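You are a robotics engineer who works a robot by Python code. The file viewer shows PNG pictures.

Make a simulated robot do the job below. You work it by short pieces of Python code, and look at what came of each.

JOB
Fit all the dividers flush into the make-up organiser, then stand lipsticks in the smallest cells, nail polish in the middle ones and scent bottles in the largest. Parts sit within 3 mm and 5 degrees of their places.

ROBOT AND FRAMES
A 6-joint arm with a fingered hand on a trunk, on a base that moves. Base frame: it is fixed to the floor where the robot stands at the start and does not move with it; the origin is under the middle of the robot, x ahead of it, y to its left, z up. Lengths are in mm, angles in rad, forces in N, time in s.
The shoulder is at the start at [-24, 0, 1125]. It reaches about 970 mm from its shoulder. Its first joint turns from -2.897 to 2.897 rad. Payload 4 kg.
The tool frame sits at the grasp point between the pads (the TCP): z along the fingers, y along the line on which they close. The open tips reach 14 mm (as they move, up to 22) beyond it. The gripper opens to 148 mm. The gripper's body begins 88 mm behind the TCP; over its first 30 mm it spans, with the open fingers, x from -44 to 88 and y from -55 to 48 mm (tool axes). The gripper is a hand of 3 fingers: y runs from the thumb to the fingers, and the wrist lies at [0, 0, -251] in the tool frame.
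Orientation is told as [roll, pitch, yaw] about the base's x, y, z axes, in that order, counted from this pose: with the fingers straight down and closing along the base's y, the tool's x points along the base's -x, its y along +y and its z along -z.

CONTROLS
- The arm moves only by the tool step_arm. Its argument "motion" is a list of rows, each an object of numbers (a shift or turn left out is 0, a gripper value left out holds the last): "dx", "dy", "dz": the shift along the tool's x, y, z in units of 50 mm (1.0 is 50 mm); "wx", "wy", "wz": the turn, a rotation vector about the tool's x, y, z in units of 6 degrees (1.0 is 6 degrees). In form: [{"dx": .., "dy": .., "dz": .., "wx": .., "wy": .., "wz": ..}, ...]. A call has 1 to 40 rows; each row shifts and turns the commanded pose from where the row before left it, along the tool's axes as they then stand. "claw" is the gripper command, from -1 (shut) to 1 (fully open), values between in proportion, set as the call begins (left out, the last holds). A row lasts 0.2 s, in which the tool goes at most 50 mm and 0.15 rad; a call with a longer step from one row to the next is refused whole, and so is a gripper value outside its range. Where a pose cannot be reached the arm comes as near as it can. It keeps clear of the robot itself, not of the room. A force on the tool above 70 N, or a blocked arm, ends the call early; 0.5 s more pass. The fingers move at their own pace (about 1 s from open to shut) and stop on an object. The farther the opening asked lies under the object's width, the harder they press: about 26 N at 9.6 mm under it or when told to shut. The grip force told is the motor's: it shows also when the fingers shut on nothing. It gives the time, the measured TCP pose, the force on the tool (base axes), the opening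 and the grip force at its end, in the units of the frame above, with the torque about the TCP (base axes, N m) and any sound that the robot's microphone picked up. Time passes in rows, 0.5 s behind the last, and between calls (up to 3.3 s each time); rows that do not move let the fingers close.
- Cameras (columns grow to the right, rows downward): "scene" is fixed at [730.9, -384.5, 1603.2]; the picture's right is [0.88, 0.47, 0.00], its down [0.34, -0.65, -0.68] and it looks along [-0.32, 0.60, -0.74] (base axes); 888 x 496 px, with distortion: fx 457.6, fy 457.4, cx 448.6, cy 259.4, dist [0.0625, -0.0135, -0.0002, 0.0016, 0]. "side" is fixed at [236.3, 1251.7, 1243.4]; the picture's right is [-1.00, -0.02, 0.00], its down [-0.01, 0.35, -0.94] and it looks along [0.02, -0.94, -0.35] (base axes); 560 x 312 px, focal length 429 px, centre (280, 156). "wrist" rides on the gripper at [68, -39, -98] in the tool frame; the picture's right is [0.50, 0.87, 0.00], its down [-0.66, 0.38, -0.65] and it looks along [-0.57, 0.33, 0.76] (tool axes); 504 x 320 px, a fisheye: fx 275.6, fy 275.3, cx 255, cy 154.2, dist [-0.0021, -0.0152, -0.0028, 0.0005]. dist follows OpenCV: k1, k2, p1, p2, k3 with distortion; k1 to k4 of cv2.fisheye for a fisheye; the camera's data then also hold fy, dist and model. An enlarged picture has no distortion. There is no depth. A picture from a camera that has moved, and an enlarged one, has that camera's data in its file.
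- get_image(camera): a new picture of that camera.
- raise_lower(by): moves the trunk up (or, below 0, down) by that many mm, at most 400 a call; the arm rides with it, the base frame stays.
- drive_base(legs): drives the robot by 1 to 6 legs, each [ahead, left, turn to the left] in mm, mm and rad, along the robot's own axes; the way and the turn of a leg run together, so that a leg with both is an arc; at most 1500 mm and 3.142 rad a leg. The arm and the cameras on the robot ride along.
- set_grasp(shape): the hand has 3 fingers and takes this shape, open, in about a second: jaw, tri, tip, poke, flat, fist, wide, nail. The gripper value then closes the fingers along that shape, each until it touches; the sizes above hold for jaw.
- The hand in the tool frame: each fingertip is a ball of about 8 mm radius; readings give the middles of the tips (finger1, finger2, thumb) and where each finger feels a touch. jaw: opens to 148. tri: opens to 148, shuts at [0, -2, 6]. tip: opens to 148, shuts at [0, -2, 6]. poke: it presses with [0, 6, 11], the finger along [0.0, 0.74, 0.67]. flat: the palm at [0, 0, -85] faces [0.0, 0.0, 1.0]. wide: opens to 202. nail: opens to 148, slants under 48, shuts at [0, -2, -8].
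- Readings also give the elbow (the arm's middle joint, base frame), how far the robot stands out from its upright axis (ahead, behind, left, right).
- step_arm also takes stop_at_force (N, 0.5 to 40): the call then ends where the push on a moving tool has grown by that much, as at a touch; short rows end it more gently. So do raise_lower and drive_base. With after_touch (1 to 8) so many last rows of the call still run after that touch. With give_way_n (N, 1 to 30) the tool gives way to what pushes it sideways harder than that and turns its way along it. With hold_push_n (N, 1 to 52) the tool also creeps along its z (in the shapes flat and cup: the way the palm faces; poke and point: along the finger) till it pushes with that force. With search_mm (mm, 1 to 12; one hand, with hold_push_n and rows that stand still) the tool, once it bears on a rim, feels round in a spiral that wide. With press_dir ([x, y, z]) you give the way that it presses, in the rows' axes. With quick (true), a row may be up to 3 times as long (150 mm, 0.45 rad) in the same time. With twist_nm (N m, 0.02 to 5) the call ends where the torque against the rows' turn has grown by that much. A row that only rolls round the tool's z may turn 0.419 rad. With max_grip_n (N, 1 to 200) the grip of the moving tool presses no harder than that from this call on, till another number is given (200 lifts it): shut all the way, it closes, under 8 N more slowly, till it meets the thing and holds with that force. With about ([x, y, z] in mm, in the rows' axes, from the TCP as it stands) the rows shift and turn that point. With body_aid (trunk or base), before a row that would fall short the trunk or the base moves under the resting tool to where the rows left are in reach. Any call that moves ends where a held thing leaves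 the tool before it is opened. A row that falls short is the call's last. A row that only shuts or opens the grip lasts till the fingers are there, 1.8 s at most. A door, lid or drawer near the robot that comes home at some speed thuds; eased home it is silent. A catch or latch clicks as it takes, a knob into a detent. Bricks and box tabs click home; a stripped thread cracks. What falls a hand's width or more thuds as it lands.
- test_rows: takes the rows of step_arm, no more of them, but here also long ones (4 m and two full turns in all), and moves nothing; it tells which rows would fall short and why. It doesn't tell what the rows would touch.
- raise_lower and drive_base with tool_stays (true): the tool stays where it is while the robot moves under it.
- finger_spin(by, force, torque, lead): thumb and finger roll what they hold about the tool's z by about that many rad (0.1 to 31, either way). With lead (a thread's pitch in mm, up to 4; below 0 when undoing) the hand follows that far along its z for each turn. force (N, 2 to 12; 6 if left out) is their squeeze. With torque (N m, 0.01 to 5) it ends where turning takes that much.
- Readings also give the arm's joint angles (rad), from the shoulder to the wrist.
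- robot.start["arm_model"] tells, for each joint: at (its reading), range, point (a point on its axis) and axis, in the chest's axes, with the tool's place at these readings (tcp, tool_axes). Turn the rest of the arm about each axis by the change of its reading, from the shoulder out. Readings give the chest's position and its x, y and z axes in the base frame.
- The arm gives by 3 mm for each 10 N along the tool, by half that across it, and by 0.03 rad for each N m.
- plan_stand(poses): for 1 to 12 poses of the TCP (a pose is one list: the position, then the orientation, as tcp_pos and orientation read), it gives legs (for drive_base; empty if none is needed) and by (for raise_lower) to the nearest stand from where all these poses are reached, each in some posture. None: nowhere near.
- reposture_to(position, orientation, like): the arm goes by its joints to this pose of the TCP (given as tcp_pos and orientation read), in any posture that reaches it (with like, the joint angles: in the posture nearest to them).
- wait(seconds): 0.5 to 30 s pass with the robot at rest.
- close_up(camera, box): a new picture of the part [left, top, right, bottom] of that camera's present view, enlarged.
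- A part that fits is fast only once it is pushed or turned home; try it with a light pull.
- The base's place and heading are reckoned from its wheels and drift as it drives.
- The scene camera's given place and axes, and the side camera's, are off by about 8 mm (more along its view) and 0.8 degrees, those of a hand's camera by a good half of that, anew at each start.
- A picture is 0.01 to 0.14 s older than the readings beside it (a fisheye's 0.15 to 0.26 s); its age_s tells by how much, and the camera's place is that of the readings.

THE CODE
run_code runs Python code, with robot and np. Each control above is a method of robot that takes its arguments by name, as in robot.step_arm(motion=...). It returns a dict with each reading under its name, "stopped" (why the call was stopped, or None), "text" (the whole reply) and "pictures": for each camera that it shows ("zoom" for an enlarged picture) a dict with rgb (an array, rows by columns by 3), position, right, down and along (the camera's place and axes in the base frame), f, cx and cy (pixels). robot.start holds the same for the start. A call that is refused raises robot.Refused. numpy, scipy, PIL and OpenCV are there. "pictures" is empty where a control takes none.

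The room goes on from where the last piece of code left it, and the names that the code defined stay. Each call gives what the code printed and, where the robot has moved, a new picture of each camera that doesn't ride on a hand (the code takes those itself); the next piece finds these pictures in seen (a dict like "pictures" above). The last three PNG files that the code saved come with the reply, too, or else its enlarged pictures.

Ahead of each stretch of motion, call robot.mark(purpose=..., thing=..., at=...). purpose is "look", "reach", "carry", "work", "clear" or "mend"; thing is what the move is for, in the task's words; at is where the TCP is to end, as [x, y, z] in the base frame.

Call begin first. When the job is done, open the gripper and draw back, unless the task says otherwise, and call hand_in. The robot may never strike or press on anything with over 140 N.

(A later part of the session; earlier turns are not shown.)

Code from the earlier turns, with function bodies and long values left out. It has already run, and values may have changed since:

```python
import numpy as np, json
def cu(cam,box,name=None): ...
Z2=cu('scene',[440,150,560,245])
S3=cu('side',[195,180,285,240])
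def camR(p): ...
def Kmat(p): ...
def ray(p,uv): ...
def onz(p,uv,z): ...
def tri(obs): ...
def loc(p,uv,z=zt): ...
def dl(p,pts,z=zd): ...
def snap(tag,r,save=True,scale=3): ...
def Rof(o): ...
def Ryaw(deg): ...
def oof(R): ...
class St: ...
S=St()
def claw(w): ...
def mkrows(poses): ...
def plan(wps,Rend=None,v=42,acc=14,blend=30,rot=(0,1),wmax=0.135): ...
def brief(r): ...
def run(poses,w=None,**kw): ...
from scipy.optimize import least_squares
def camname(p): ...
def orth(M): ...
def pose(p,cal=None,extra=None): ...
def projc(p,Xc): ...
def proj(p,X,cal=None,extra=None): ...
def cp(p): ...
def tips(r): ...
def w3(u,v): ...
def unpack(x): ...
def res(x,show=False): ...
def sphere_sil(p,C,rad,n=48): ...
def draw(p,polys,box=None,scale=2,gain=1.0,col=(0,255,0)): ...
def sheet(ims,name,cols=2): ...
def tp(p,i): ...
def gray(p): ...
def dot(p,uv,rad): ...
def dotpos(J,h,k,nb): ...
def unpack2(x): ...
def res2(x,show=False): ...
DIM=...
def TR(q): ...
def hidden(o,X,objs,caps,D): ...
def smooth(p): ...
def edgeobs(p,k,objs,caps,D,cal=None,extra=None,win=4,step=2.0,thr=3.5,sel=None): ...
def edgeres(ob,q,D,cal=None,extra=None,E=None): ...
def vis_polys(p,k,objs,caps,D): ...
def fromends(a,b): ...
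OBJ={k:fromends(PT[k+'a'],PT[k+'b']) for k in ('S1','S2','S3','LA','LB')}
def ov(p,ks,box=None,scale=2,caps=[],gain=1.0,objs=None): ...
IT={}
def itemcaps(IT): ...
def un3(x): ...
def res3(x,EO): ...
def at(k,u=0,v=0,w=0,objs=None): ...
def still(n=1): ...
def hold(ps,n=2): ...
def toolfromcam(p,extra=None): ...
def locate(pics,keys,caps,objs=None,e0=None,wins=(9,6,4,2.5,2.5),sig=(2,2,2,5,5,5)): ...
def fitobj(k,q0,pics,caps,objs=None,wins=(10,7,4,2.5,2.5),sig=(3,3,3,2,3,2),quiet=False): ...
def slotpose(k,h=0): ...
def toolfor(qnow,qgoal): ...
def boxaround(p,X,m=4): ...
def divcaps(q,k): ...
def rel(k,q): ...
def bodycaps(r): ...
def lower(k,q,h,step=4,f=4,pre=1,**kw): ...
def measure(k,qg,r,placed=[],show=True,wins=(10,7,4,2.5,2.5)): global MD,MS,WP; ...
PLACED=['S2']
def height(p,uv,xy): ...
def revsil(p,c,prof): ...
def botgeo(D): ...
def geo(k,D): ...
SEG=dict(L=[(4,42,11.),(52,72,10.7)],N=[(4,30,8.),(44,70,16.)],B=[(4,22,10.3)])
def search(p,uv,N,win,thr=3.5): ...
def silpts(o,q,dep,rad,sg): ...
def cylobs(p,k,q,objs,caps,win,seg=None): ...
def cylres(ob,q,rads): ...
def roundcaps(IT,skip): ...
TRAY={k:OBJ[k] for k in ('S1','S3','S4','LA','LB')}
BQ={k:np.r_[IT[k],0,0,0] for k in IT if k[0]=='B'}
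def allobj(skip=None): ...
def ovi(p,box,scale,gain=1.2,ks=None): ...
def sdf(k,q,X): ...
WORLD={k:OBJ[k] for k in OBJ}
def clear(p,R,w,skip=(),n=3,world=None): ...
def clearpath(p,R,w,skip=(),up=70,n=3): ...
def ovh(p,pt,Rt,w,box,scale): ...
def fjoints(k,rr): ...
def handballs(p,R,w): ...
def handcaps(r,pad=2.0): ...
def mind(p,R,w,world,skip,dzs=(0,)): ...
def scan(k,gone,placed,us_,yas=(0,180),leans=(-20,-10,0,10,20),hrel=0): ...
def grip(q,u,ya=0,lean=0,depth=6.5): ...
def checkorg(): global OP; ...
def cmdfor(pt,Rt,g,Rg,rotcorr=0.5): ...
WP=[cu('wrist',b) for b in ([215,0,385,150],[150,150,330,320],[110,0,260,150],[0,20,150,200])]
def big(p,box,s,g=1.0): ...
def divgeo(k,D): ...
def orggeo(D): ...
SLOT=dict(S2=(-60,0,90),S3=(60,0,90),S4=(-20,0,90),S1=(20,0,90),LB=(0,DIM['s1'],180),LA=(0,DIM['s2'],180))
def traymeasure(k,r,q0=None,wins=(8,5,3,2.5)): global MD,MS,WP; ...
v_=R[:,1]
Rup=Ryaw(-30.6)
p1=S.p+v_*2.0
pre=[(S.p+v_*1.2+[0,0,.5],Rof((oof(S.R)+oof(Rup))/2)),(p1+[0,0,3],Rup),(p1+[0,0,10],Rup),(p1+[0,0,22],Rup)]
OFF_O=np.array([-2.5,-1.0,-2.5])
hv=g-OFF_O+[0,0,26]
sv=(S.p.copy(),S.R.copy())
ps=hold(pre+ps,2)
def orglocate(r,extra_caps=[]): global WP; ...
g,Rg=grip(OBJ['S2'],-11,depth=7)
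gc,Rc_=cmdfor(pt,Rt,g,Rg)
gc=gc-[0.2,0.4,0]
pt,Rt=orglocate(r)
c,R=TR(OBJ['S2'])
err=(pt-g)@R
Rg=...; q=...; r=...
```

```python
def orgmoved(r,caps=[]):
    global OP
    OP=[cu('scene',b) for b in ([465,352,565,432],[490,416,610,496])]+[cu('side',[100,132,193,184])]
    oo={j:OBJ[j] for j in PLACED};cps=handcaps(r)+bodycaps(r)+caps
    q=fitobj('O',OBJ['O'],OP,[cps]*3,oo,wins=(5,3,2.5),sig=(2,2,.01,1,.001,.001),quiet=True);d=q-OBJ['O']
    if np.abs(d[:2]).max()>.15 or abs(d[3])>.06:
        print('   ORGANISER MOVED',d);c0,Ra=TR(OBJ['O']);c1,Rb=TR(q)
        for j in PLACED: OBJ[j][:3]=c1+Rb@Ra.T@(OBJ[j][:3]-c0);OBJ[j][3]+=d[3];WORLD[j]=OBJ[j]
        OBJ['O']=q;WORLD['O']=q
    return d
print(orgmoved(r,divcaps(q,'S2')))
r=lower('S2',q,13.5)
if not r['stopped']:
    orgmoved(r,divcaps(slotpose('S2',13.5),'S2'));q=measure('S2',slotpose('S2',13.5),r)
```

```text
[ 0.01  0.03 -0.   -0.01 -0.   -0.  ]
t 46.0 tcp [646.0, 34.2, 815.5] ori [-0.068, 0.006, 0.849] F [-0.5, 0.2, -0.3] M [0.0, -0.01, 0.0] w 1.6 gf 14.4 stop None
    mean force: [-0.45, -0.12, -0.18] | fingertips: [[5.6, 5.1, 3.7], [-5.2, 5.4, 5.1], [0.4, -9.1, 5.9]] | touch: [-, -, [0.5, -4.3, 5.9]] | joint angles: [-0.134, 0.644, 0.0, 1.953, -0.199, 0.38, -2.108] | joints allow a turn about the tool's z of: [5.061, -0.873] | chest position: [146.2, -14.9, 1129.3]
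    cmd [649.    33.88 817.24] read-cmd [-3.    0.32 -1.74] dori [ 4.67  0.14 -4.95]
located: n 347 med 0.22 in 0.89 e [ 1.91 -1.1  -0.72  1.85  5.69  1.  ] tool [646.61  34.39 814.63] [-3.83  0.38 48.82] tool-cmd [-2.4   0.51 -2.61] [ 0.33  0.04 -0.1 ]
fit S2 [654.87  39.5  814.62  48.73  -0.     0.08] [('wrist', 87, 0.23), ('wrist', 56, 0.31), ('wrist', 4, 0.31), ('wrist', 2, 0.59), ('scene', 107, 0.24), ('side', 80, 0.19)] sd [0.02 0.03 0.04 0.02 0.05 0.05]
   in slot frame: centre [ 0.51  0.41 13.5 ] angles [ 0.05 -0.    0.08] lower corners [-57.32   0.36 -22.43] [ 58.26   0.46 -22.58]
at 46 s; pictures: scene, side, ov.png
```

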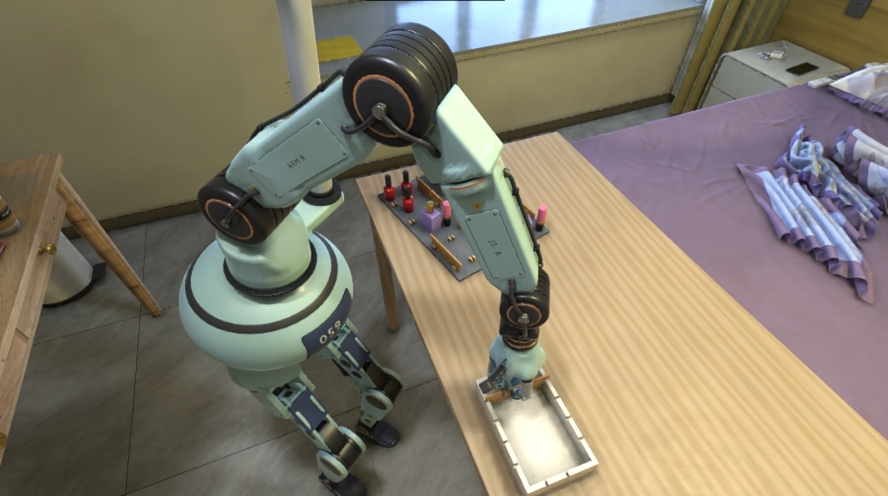

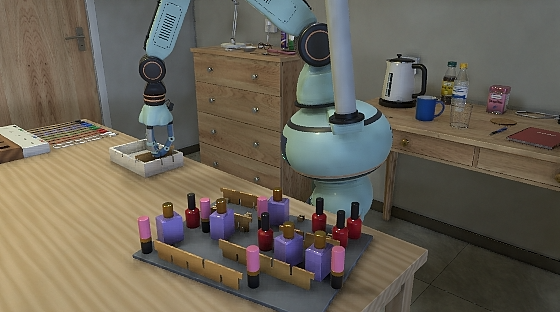

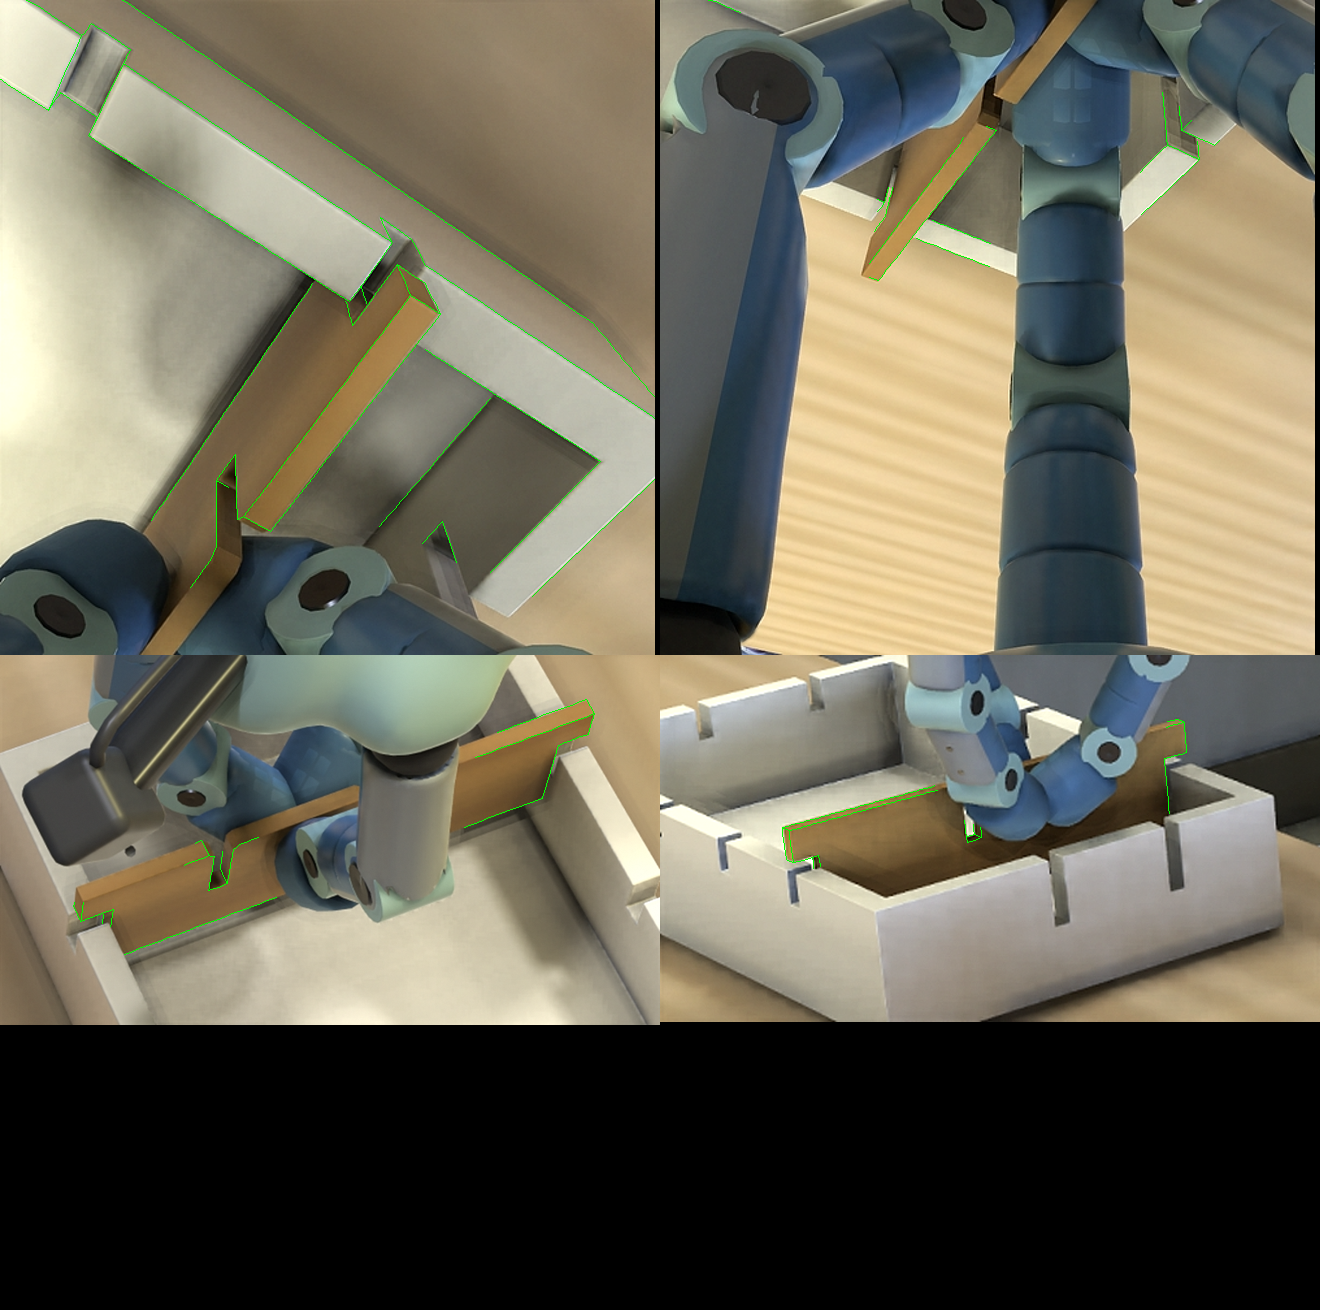

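```python
def part(k,q,f):
    """as if only the share f of the sideways error were there"""
    s0=slotpose(k,q[2]-OBJ['O'][2]);d=q-s0;d[3]=(d[3]+180)%360-180;return s0+d*f
r=lower('S2',part('S2',q,.7),-0.1,step=2.3,f=4,pre=1)
orgmoved(r);q=measure('S2',slotpose('S2',max(0,r['tcp_pos'][2]-802)),r,show=False)
```

```text
t 48.0 tcp [645.7, 32.6, 802.3] ori [-0.068, 0.006, 0.849] F [-0.2, 0.4, 0.0] M [0.01, -0.03, 0.0] w 1.6 gf 14.3 stop None
    mean force: [-0.02, -0.12, 0.19] | fingertips: [[5.1, 4.9, 5.3], [-5.2, 5.4, 5.1], [0.4, -9.1, 5.9]] | touch: [-, -, [-0.3, -4.0, 6.1]] | joint angles: [-0.133, 0.674, 0.0, 1.948, -0.211, 0.356, -2.096] | joints allow a turn about the tool's z of: [5.061, -0.873] | chest position: [146.1, -14.9, 1129.3]
    cmd [648.98  33.42 803.64] read-cmd [-3.28 -0.82 -1.34] dori [ 4.62  1.06 -4.38]
located: n 344 med 0.27 in 0.88 e [ 2.37 -1.04 -0.35  3.2   3.36 -1.44] tool [645.97  33.71 801.48] [-3.85  0.4  48.85] tool-cmd [-3.01  0.3  -2.16] [ 0.31  0.11 -0.05]
fit S2 [654.26  38.75 801.58  48.66  -0.06  -0.12] [('wrist', 73, 0.33), ('wrist', 60, 0.51), ('wrist', 3, 0.62), ('wrist', 2, 0.49), ('scene', 87, 0.48), ('side', 62, 0.13)] sd [0.02 0.03 0.05 0.03 0.06 0.07]
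   in slot frame: centre [-0.45  0.38  0.46] angles [-0.02 -0.06 -0.12] lower corners [-58.17   0.36 -35.66] [ 57.41   0.32 -35.42]
at 48 s; pictures: scene, side, 180_zoom.png, 181_zoom.png, 182_zoom.png
```

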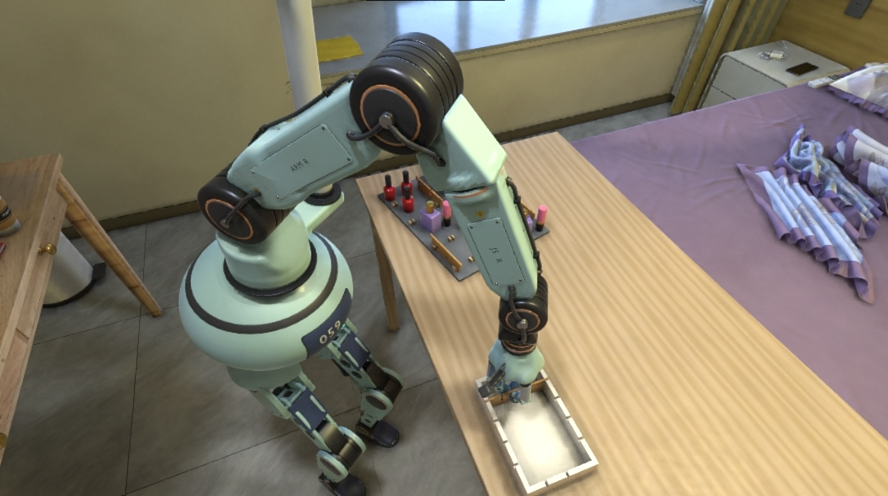

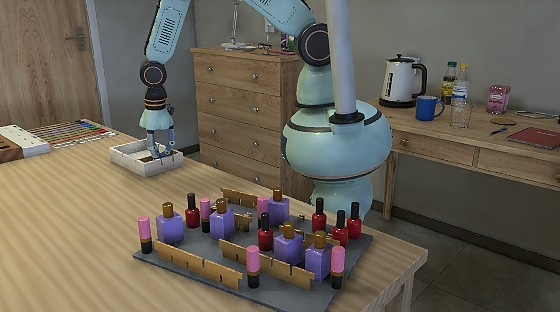

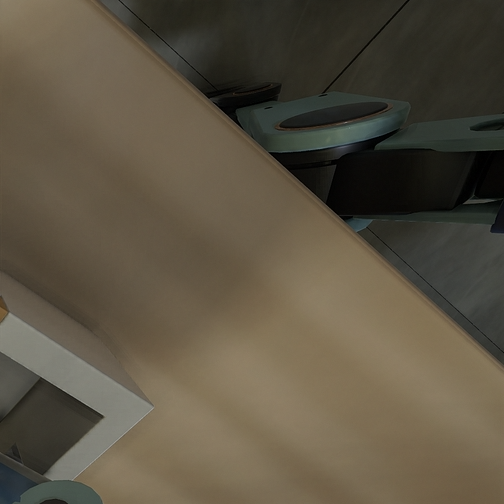

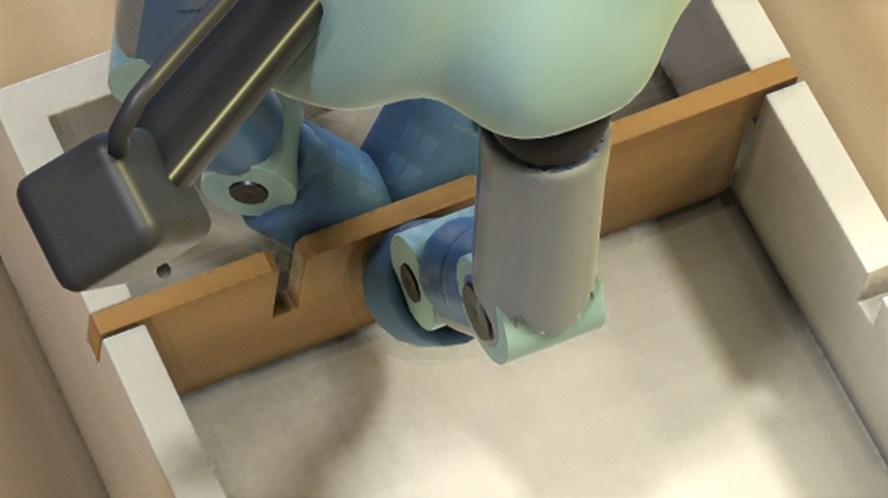

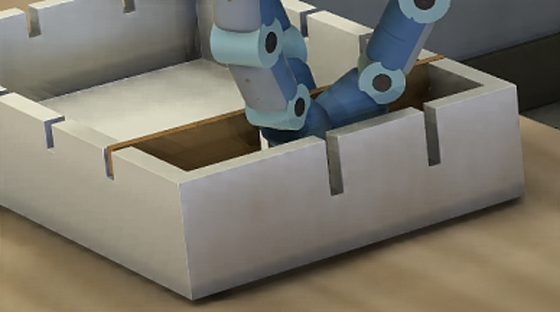

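```python
OBJ['S2']=slotpose('S2');WORLD['S2']=OBJ['S2'];PLACED=['S2']
for u in (11,12,13): print(u,mind(*grip(OBJ['LB'],u),20,WORLD,['LB'],(0,8,16,24,32,45))[:2],mind(*grip(slotpose('LB'),u),16,WORLD,['LB'])[:2])
def release(thing,w=20):
    robot.mark(purpose='clear',thing=thing,at=(S.p+[0,0,40]).tolist());return run(still(1),w=w)
def goto_tray(k,g,Rg,thing,hover=72,off=(0,1.5,0),top=905):
    hv=g-off+[0,0,hover]
    ps=hold(plan([[S.p[0],S.p[1],top],[hv[0],hv[1],max(top,hv[2]+25)],hv],Rg,rot=(.08,.9),blend=50),2)
    t=robot.test_rows(motion=mkrows(ps))['text'];assert t.startswith('every row'),t
    robot.mark(purpose='reach',thing=thing,at=g.tolist());return run(ps)
def traylocate(r,skip=None):
    global WP
    WP=[cu('wrist',b) for b in ([215,0,385,150],[110,0,260,150],[0,20,150,200],[350,20,504,200])];ob=allobj(skip)
    return locate(WP,[j for j in ob if np.linalg.norm(ob[j][:2]-S.p[:2])<280],handcaps(r)+roundcaps(IT,None),objs=ob)
g,Rg=grip(OBJ['LB'],12)
r=release('short divider with both notches up')
r=goto_tray('LB',g,Rg,'long divider with three notches up')
pt,Rt=traylocate(r);checkorg()
q=fitobj('LB',OBJ['LB'],WP[:1]+[cu('scene',[420,150,510,215]),cu('side',[210,228,325,300])],[handcaps(r)+bodycaps(r)+roundcaps(IT,None)]*3,allobj('LB'),wins=(4,2.5));print(q-OBJ['LB'])
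```

```text
11 [(2.9, 'B4', 'th.1'), (3.1, 'L3', 'f1.0')] [(1.2, 'O', 'f1.0'), (10.6, 'S2', 'f2.0')]
12 [(2.7, 'L3', 'f1.0'), (3.8, 'B4', 'th.1')] [(1.2, 'O', 'f1.0'), (9.6, 'S2', 'f2.0')]
13 [(2.3, 'L3', 'f1.0'), (4.8, 'B4', 'th.1')] [(1.2, 'O', 'f1.0'), (8.7, 'S2', 'f2.0')]
t 49.0 tcp [645.7, 32.6, 802.4] ori [-0.068, 0.006, 0.849] F [-0.3, 0.0, 0.7] M [-0.01, 0.02, -0.02] w 19.8 gf 0.0 stop None
    mean force: [-0.03, -0.03, -0.25] | fingertips: [[15.8, 9.2, 5.3], [-15.9, 8.8, 5.6], [0.0, -18.2, 5.6]] | joint angles: [-0.133, 0.674, 0.0, 1.948, -0.211, 0.356, -2.096] | joints allow a turn about the tool's z of: [5.061, -0.873] | chest position: [146.2, -14.9, 1129.3]
    cmd [648.98  33.42 803.64] read-cmd [-3.28 -0.82 -1.24] dori [ 4.62  1.06 -4.38]
t 53.5 tcp [302.9, 571.6, 875.4] ori [0.001, 0.004, -0.544] F [0.2, 1.1, 0.0] M [-0.04, 0.0, 0.01] w 20.1 gf 0.0 stop None
    mean force: [-0.04, -0.24, -0.34] | fingertips: [[15.8, 9.2, 5.3], [-15.9, 8.8, 5.6], [0.2, -18.1, 5.7]] | joint angles: [-1.361, 0.873, 0.0, 1.401, -0.169, 0.846, 0.443] | joints allow a turn about the tool's z of: [2.443, -3.316] | chest position: [146.1, -14.9, 1129.3]
    cmd [302.64 569.83 874.6 ] read-cmd [0.26 1.77 0.8 ] dori [1.  4.  0.6]
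located: n 1165 med 0.33 in 0.82 e [ 0.37  1.   -0.54 -2.88  0.37  0.79] tool [303.18 572.9  874.23] [ -0.38   0.03 -31.16] tool-cmd [ 0.54  3.07 -0.37] [-0.38  0.03  0.04]
fit O [699.91  -0.77 801.13 -41.33  -0.    -0.  ] [('scene', 627, 0.25), ('scene', 577, 0.15), ('side', 997, 0.12)] sd [0.01 0.01 0.01 0.01 0.   0.  ]
   moved by [ 0.    0.    0.   -0.01 -0.   -0.  ]
S2   in slot frame: centre [-0.41 -0.17  0.  ] angles [-0.04 -0.17  0.08] lower corners [-58.25  -0.24 -35.92] [ 57.33  -0.32 -36.07]
fit LB [290.72 574.61 801.14 -31.16  -0.14   0.04] [('scene', 295, 0.12), ('side', 344, 0.13)] sd [0.03 0.03 0.02 0.01 0.07 0.02]
[ 0.16  0.06  0.04  0.05 -0.14  0.04]
at 54 s; pictures: scene, side, 193_zoom.png, 194_zoom.png, 195_zoom.png
```

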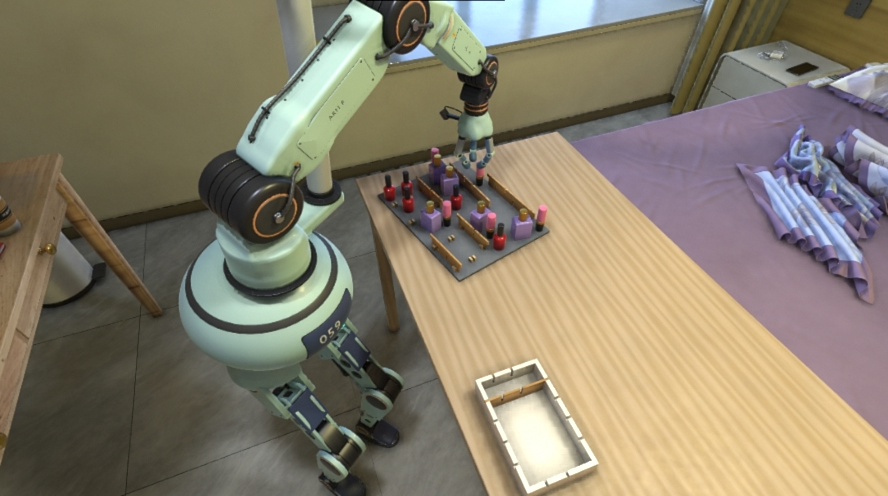

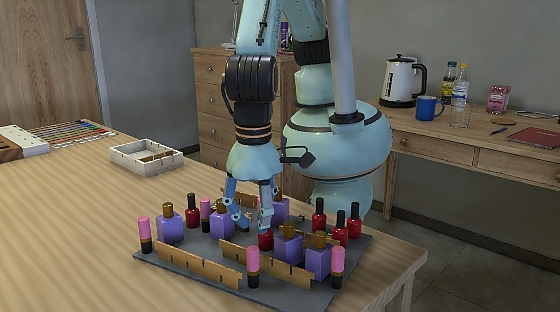

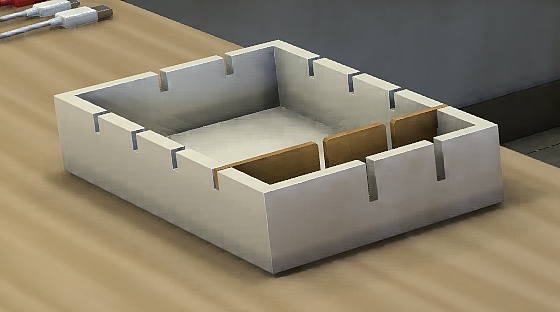

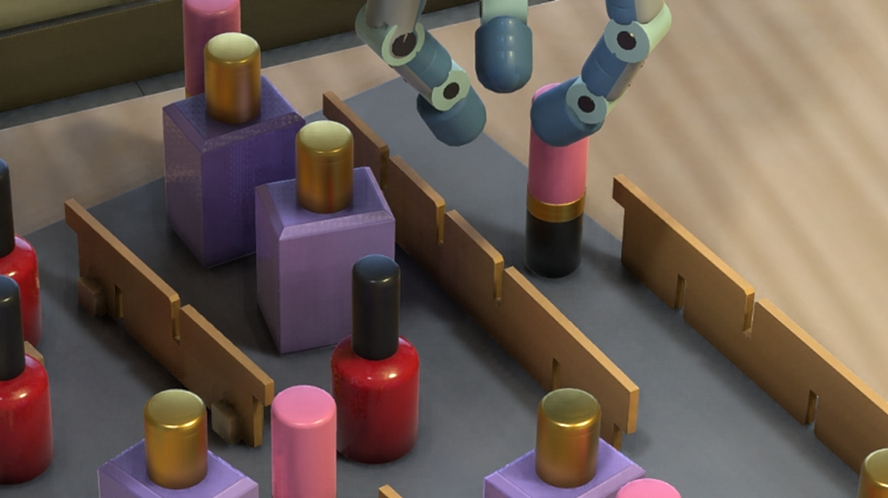

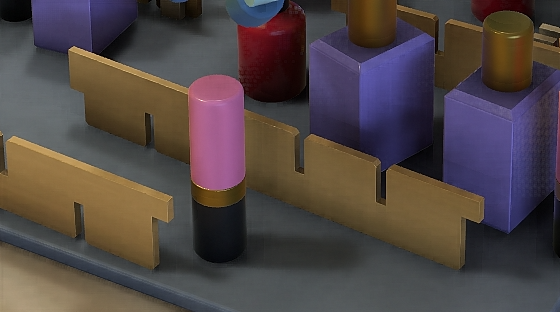

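```python
def traypics(): return [cu('scene',b) for b in ([420,210,510,285],[440,150,560,245],[370,145,480,235])]+[cu('side',b) for b in ([130,205,255,300],[210,205,325,300],[195,180,285,240],[285,190,380,295])]
TP=traypics()
sheet([big(TP[1],(0,0,888,498),1),big(Z2,(0,0,888,498),1),big(TP[5],(0,0,560,312),1.58),big(S3,(0,0,560,312),1.58)],'ov.png')
```

```text
at 54 s; pictures: ov.png
```

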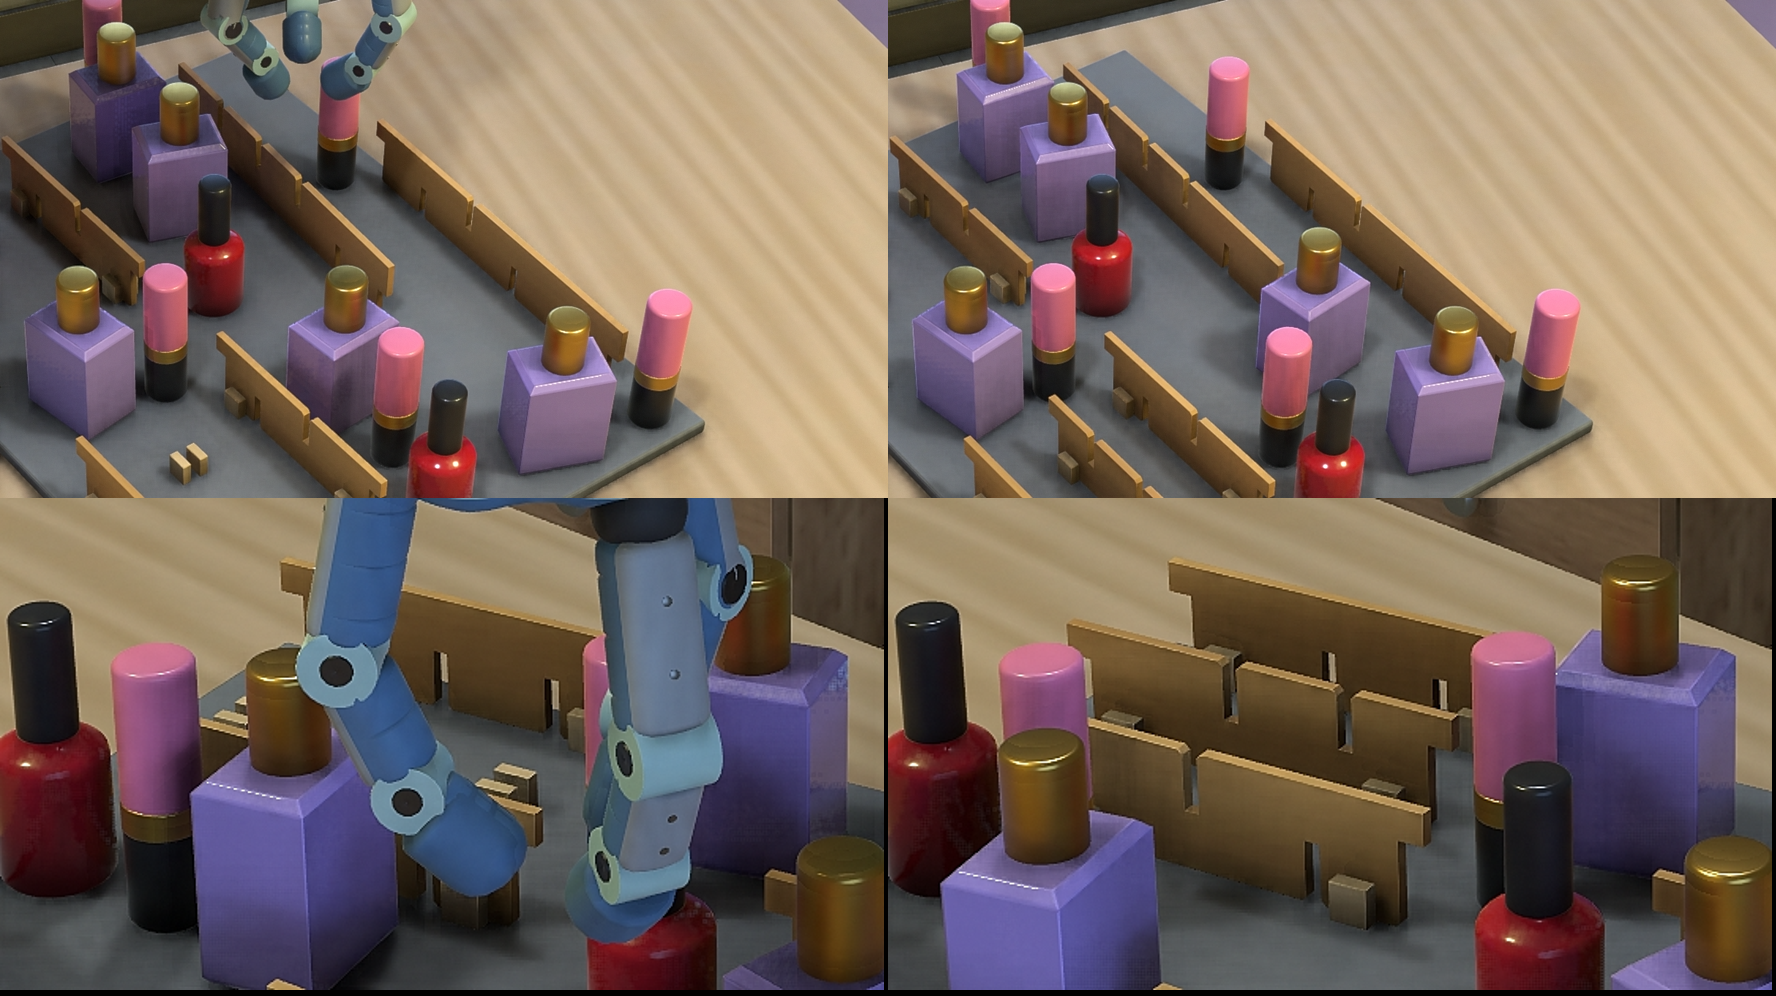

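```python
def fititem(k,q0,pics,caps,objs,wins=(6,4,2.5),free=(0,1),sig=(2,2,2,3,2,2),quiet=True):
    q=np.array(q0,float);fr=list(free)+([3] if k[0]=='B' and 3 not in free else []);sig=np.array(sig,float)
    for win in wins:
        CO=[cylobs(p,k,q,objs,cps,win) for p,cps in zip(pics,caps) if pose(p)];CO=[c_ for c_ in CO if c_]
        BO=[edgeobs(p,k,dict(objs,**{k:q}),cps,DIM,win=win) for p,cps in zip(pics,caps)] if k[0]=='B' else [];BO=[c_ for c_ in BO if c_ and len(c_['ii'])]
        def f(y):
            z=q.copy();z[fr]=y
            return np.concatenate([cylres(ob,z,[s_[2] for s_ in SEG[k[0]]])/max(.6,win/4) for ob in CO]+[edgeres(ob,z,DIM)/max(.6,win/4) for ob in BO]+[(y-np.array(q0)[fr])/sig[fr]])
        s=least_squares(f,q[fr],loss='cauchy');q[fr]=s.x
    rr=np.abs(s.fun[:-len(fr)])*.625;info=(len(rr),round(float(np.mean(rr<.8)),2) if len(rr) else 0,np.sqrt(np.diag(np.linalg.inv(s.jac.T@s.jac))))
    if not quiet: print('fit',k,q,info,[(ob['p']['cam'],len(ob['dep'])) for ob in CO])
    return q,info
def setitem(k,q):
    IT[k]=q[:3].copy();WORLD[k]=q.copy()
    if k in BQ: BQ[k]=q.copy()
setitem('B2',np.r_[onz(cp(TP[1]),(347,276),851.2),69.6,0,0])
def traycheck(r,extra=[],upd=True):
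    global TP
    TP=traypics();pics=TP+list(extra);hb=handcaps(r)+bodycaps(r);out=[]
    for k in list(IT):
        q0=WORLD[k];q,info=fititem(k,q0,pics,[hb+roundcaps(IT,k)]*len(pics),allobj(k),wins=(4,2.5));d=q-q0
        out.append('%s %.1f,%.1f n%d %.0f%%'%(k,d[0],d[1],info[0],info[1]*100)+(' <<<<' if info[1]<.6 and info[0]>10 or np.abs(d[:2]).max()>1.5 else ''))
        if upd and info[1]>.6 and info[2][:2].max()<.35: setitem(k,q)
    print(' | '.join(out))
traycheck(r,WP);print(WORLD['B2'],WORLD['N1'])
c,R=TR(OBJ['S3'])
for k in ('B2','L1','N1','L4','B3'): print(k,(IT[k]-c)@R)
scan('S3',['LB'],['S2','LB'],range(-60,62,4),hrel=3,leans=(-30,-15,0,15,30))
```

```text
L1 -0.1,0.2 n285 88% | L2 -0.0,0.2 n124 81% | L3 0.1,-0.1 n279 95% | L4 0.1,-0.3 n200 85% | L5 -0.2,0.4 n173 84% | N1 0.3,1.1 n237 84% | N2 -0.1,0.2 n196 80% | N3 2.3,-3.5 n152 90% <<<< | N4 0.9,-1.3 n162 82% | N5 0.8,-1.0 n123 97% | B1 0.0,-0.0 n480 90% | B2 -0.4,0.3 n648 85% | B3 0.1,-0.2 n695 78% | B4 0.1,-0.3 n542 68% | B5 -0.0,-0.9 n461 82%
[386.85 447.62 851.2   67.95   0.     0.  ] [459.5 404.6 843.4   0.    0.    0. ]
B2 [-17.46  40.59  50.1 ]
L1 [26.03 39.57 41.2 ]
N1 [66.77 34.77 42.3 ]
L4 [-77.93 -24.75  41.2 ]
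B3 [-93.37 -65.78  50.1 ]
S3 (-4.7, 0, 56, -15, (-4.3, 'N1', 'f2.0'), (-6.7, 'O', 'th.0'))
S3 (-5.7, 0, -20, 30, (-5.7, 'L1', 'f2.1'), (-5.5, 'LB', 'f1.0'))
S3 (-6.2, 0, 56, 0, (-6.2, 'L1', 'f1.m'), (-6.9, 'O', 'th.0'))
S3 (-6.4, 0, 56, 30, (-3.7, 'N1', 'f2.0'), (-8.4, 'O', 'th.0'))
S3 (-6.6, 0, 56, 15, (-6.6, 'L1', 'f1.1'), (-7.7, 'O', 'th.0'))
S3 (-6.2, 0, 56, 0, (-6.2, 'L1', 'f1.m'), (-6.9, 'O', 'th.0'))
S3 (-7.800000000000001, 0, 52, 0, (-5.7, 'N1', 'f2.0'), (-9.8, 'O', 'f2.0'))
S3 (-2.9, 180, 16, -15, (-2.9, 'B2', 'th.2'), (4.1, 'LB', 'f2.1'))
S3 (-4.2, 180, 8, 0, (-4.2, 'L1', 'th.m'), (4.1, 'LB', 'f2.0'))
S3 (-5.6, 180, 20, -15, (-5.6, 'L1', 'th.1'), (7.2, 'LB', 'f2.1'))
S3 (-6.1, 180, 56, -15, (-6.1, 'N1', 'th.0'), (-6.7, 'O', 'th.0'))
S3 (-6.4, 180, 32, 15, (-5.7, 'L1', 'th.1'), (-8.4, 'O', 'f1.0'))
S3 (-4.2, 180, 8, 0, (-4.2, 'L1', 'th.m'), (4.1, 'LB', 'f2.0'))
S3 (-6.4, 180, 4, 0, (-6.4, 'B2', 'th.0'), (1.4, 'LB', 'f2.0'))
at 54 s; pictures: 208_zoom.png, 209_zoom.png, 210_zoom.png
```

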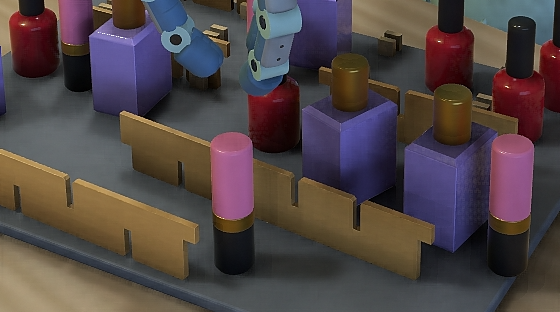

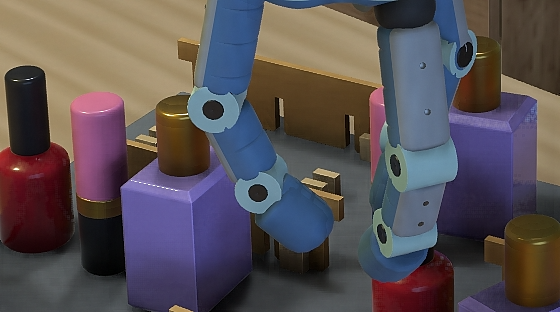

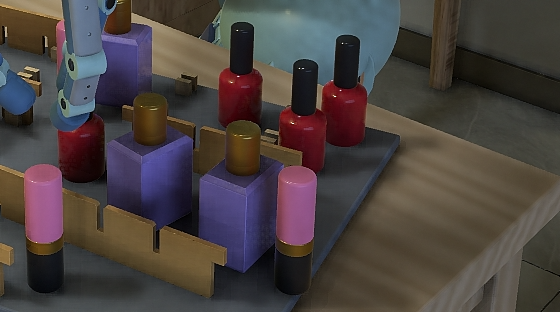

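```python
OBJ['LB'][:2]=q[:2];OBJ['LB'][3]=q[3]
g,Rg=grip(OBJ['LB'],11.7,depth=7);c,R=TR(OBJ['LB'])
gc,Rc_=cmdfor(pt,Rt,g,Rg);gc=gc-R[:,1]*0.7-[0,0,.7]
r=run(hold(plan([gc+[0,0,50],gc],Rc_,v=18,acc=6,rot=(0,.4),blend=10),2))
pt,Rt=traylocate(r);err=(pt-g)@R;print('tool-goal',err,mind(pt,Rt,20,WORLD,[])[:3])
if abs(err[1])<1.5 and abs(err[2])<1.8:
    r=run(still(1),w=0,max_grip_n=15);r=run(still(1))
    q,pt,Rt=traymeasure('LB',r,OBJ['LB']+[0,0,1,0,3,0],wins=(12,8,5,3,2.5))
```

```text
t 55.2 tcp [300.1, 569.3, 801.6] ori [0.003, 0.004, -0.544] F [0.5, 0.0, 0.4] M [-0.01, 0.01, 0.0] w 20.1 gf 0.1 stop None
    mean force: [0.46, -0.04, 0.08] | fingertips: [[15.8, 9.2, 5.3], [-15.9, 8.8, 5.6], [0.2, -18.1, 5.7]] | joint angles: [-1.347, 0.995, 0.0, 1.398, -0.19, 0.726, 0.459] | joints allow a turn about the tool's z of: [2.443, -3.491] | chest position: [146.1, -15.0, 1129.3]
    cmd [301.64 567.88 801.77] read-cmd [-1.54  1.42 -0.17] dori [-0.35  4.27  0.19]
located: n 521 med 0.37 in 0.72 e [ 0.35 -0.9  -1.23  0.66 -3.81  1.07] tool [301.11 569.31 801.07] [ -0.08  -0.02 -31.09] tool-cmd [-0.53  1.42 -0.7 ] [-0.27 -0.    0.09]
tool-goal [-0.07 -2.66 -1.03] [(-1.0, 'LB', 'f1.0'), (2.9, 'B4', 'th.1'), (5.1, 'L3', 'f1.0')]
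at 55 s; pictures: scene, side, 213_zoom.png, 214_zoom.png, 215_zoom.png
```

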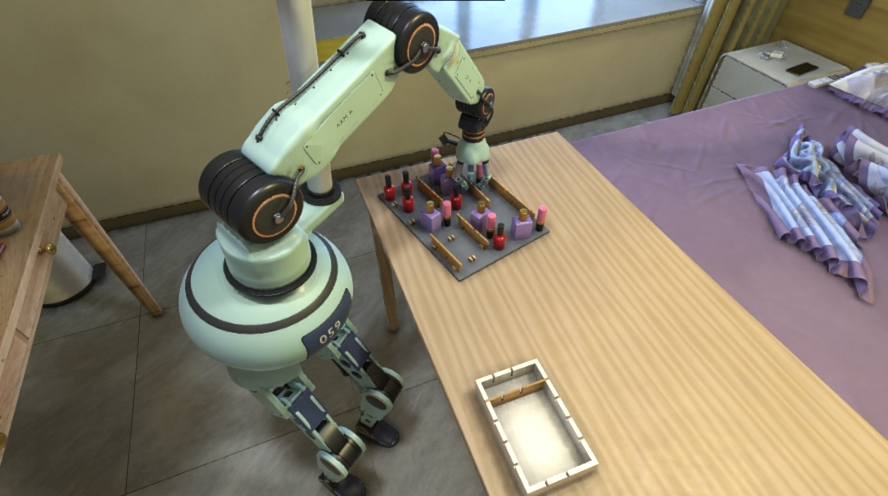

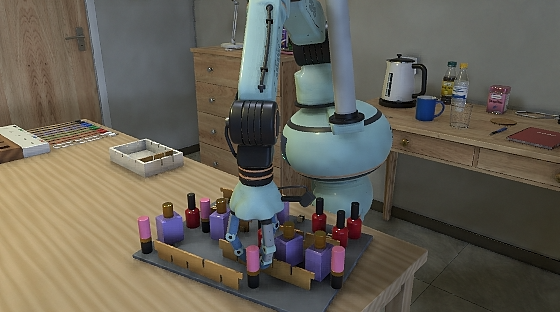

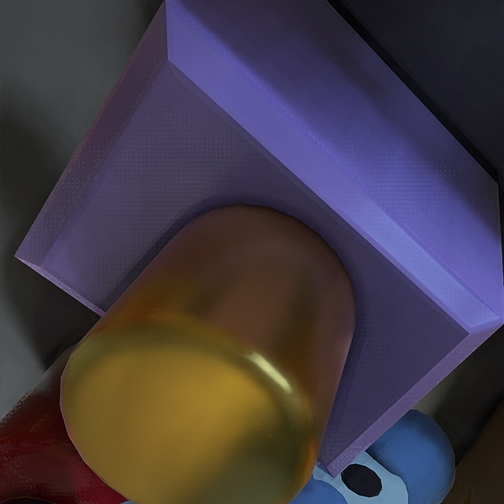

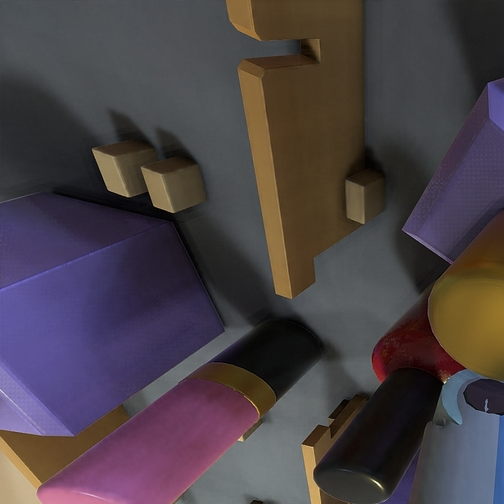

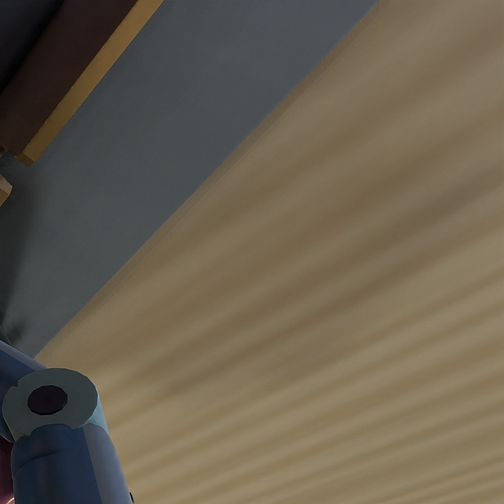

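```python
q,pt,Rt=traymeasure('LB',r,OBJ['LB']);print((pt-g)@R)
if abs(q[4])<4.5:
    d=(g-pt);d[2]*=.5
    r=run([(S.p+d,S.R)]*3)
    pt,Rt=traylocate(r,'LB');print('tool-goal',(pt-g)@R)
```

```text
located: n 531 med 0.27 in 0.83 e [ 0.66 -0.88 -1.15  0.86 -2.88 -0.31] tool [301.32 569.22 801.07] [ -0.09   0.03 -31.17] tool-cmd [-0.32  1.33 -0.7 ] [-0.29  0.05  0.01]
fit LB [290.3  573.89 801.22 -31.17   1.41   0.03] [('wrist', 152, 0.25), ('wrist', 144, 0.18), ('wrist', 7, 0.42), ('scene', 210, 0.16), ('side', 255, 0.15)] sd [0.02 0.02 0.02 0.01 0.04 0.02]
   vs start [-0.42 -0.72  0.12 -0.01  1.41  0.03]
[ 0.16 -2.63 -1.03]
t 56.0 tcp [300.7, 571.3, 803.8] ori [0.003, 0.004, -0.544] F [0.3, 0.4, 0.6] M [0.03, 0.02, 0.02] w 20.1 gf 0.1 stop None
    mean force: [-0.26, 0.08, 0.45] | fingertips: [[15.8, 9.2, 5.3], [-15.9, 8.8, 5.6], [0.2, -18.1, 5.7]] | joint angles: [-1.347, 1.0, 0.0, 1.384, -0.188, 0.735, 0.457] | joints allow a turn about the tool's z of: [2.443, -3.491] | chest position: [146.1, -15.0, 1129.3]
    cmd [302.86 570.22 802.29] read-cmd [-2.16  1.08  1.51] dori [-0.35  4.27  0.19]
located: n 387 med 0.24 in 0.85 e [-0.3  -1.1  -2.13 -0.36 -3.38  0.17] tool [302.03 571.88 801.52] [  0.02  -0.01 -31.14] tool-cmd [-0.83  1.66 -0.76] [-0.17  0.    0.04]
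tool-goal [-0.61  0.01 -0.58]
at 56 s; pictures: scene, side, ov.png
```

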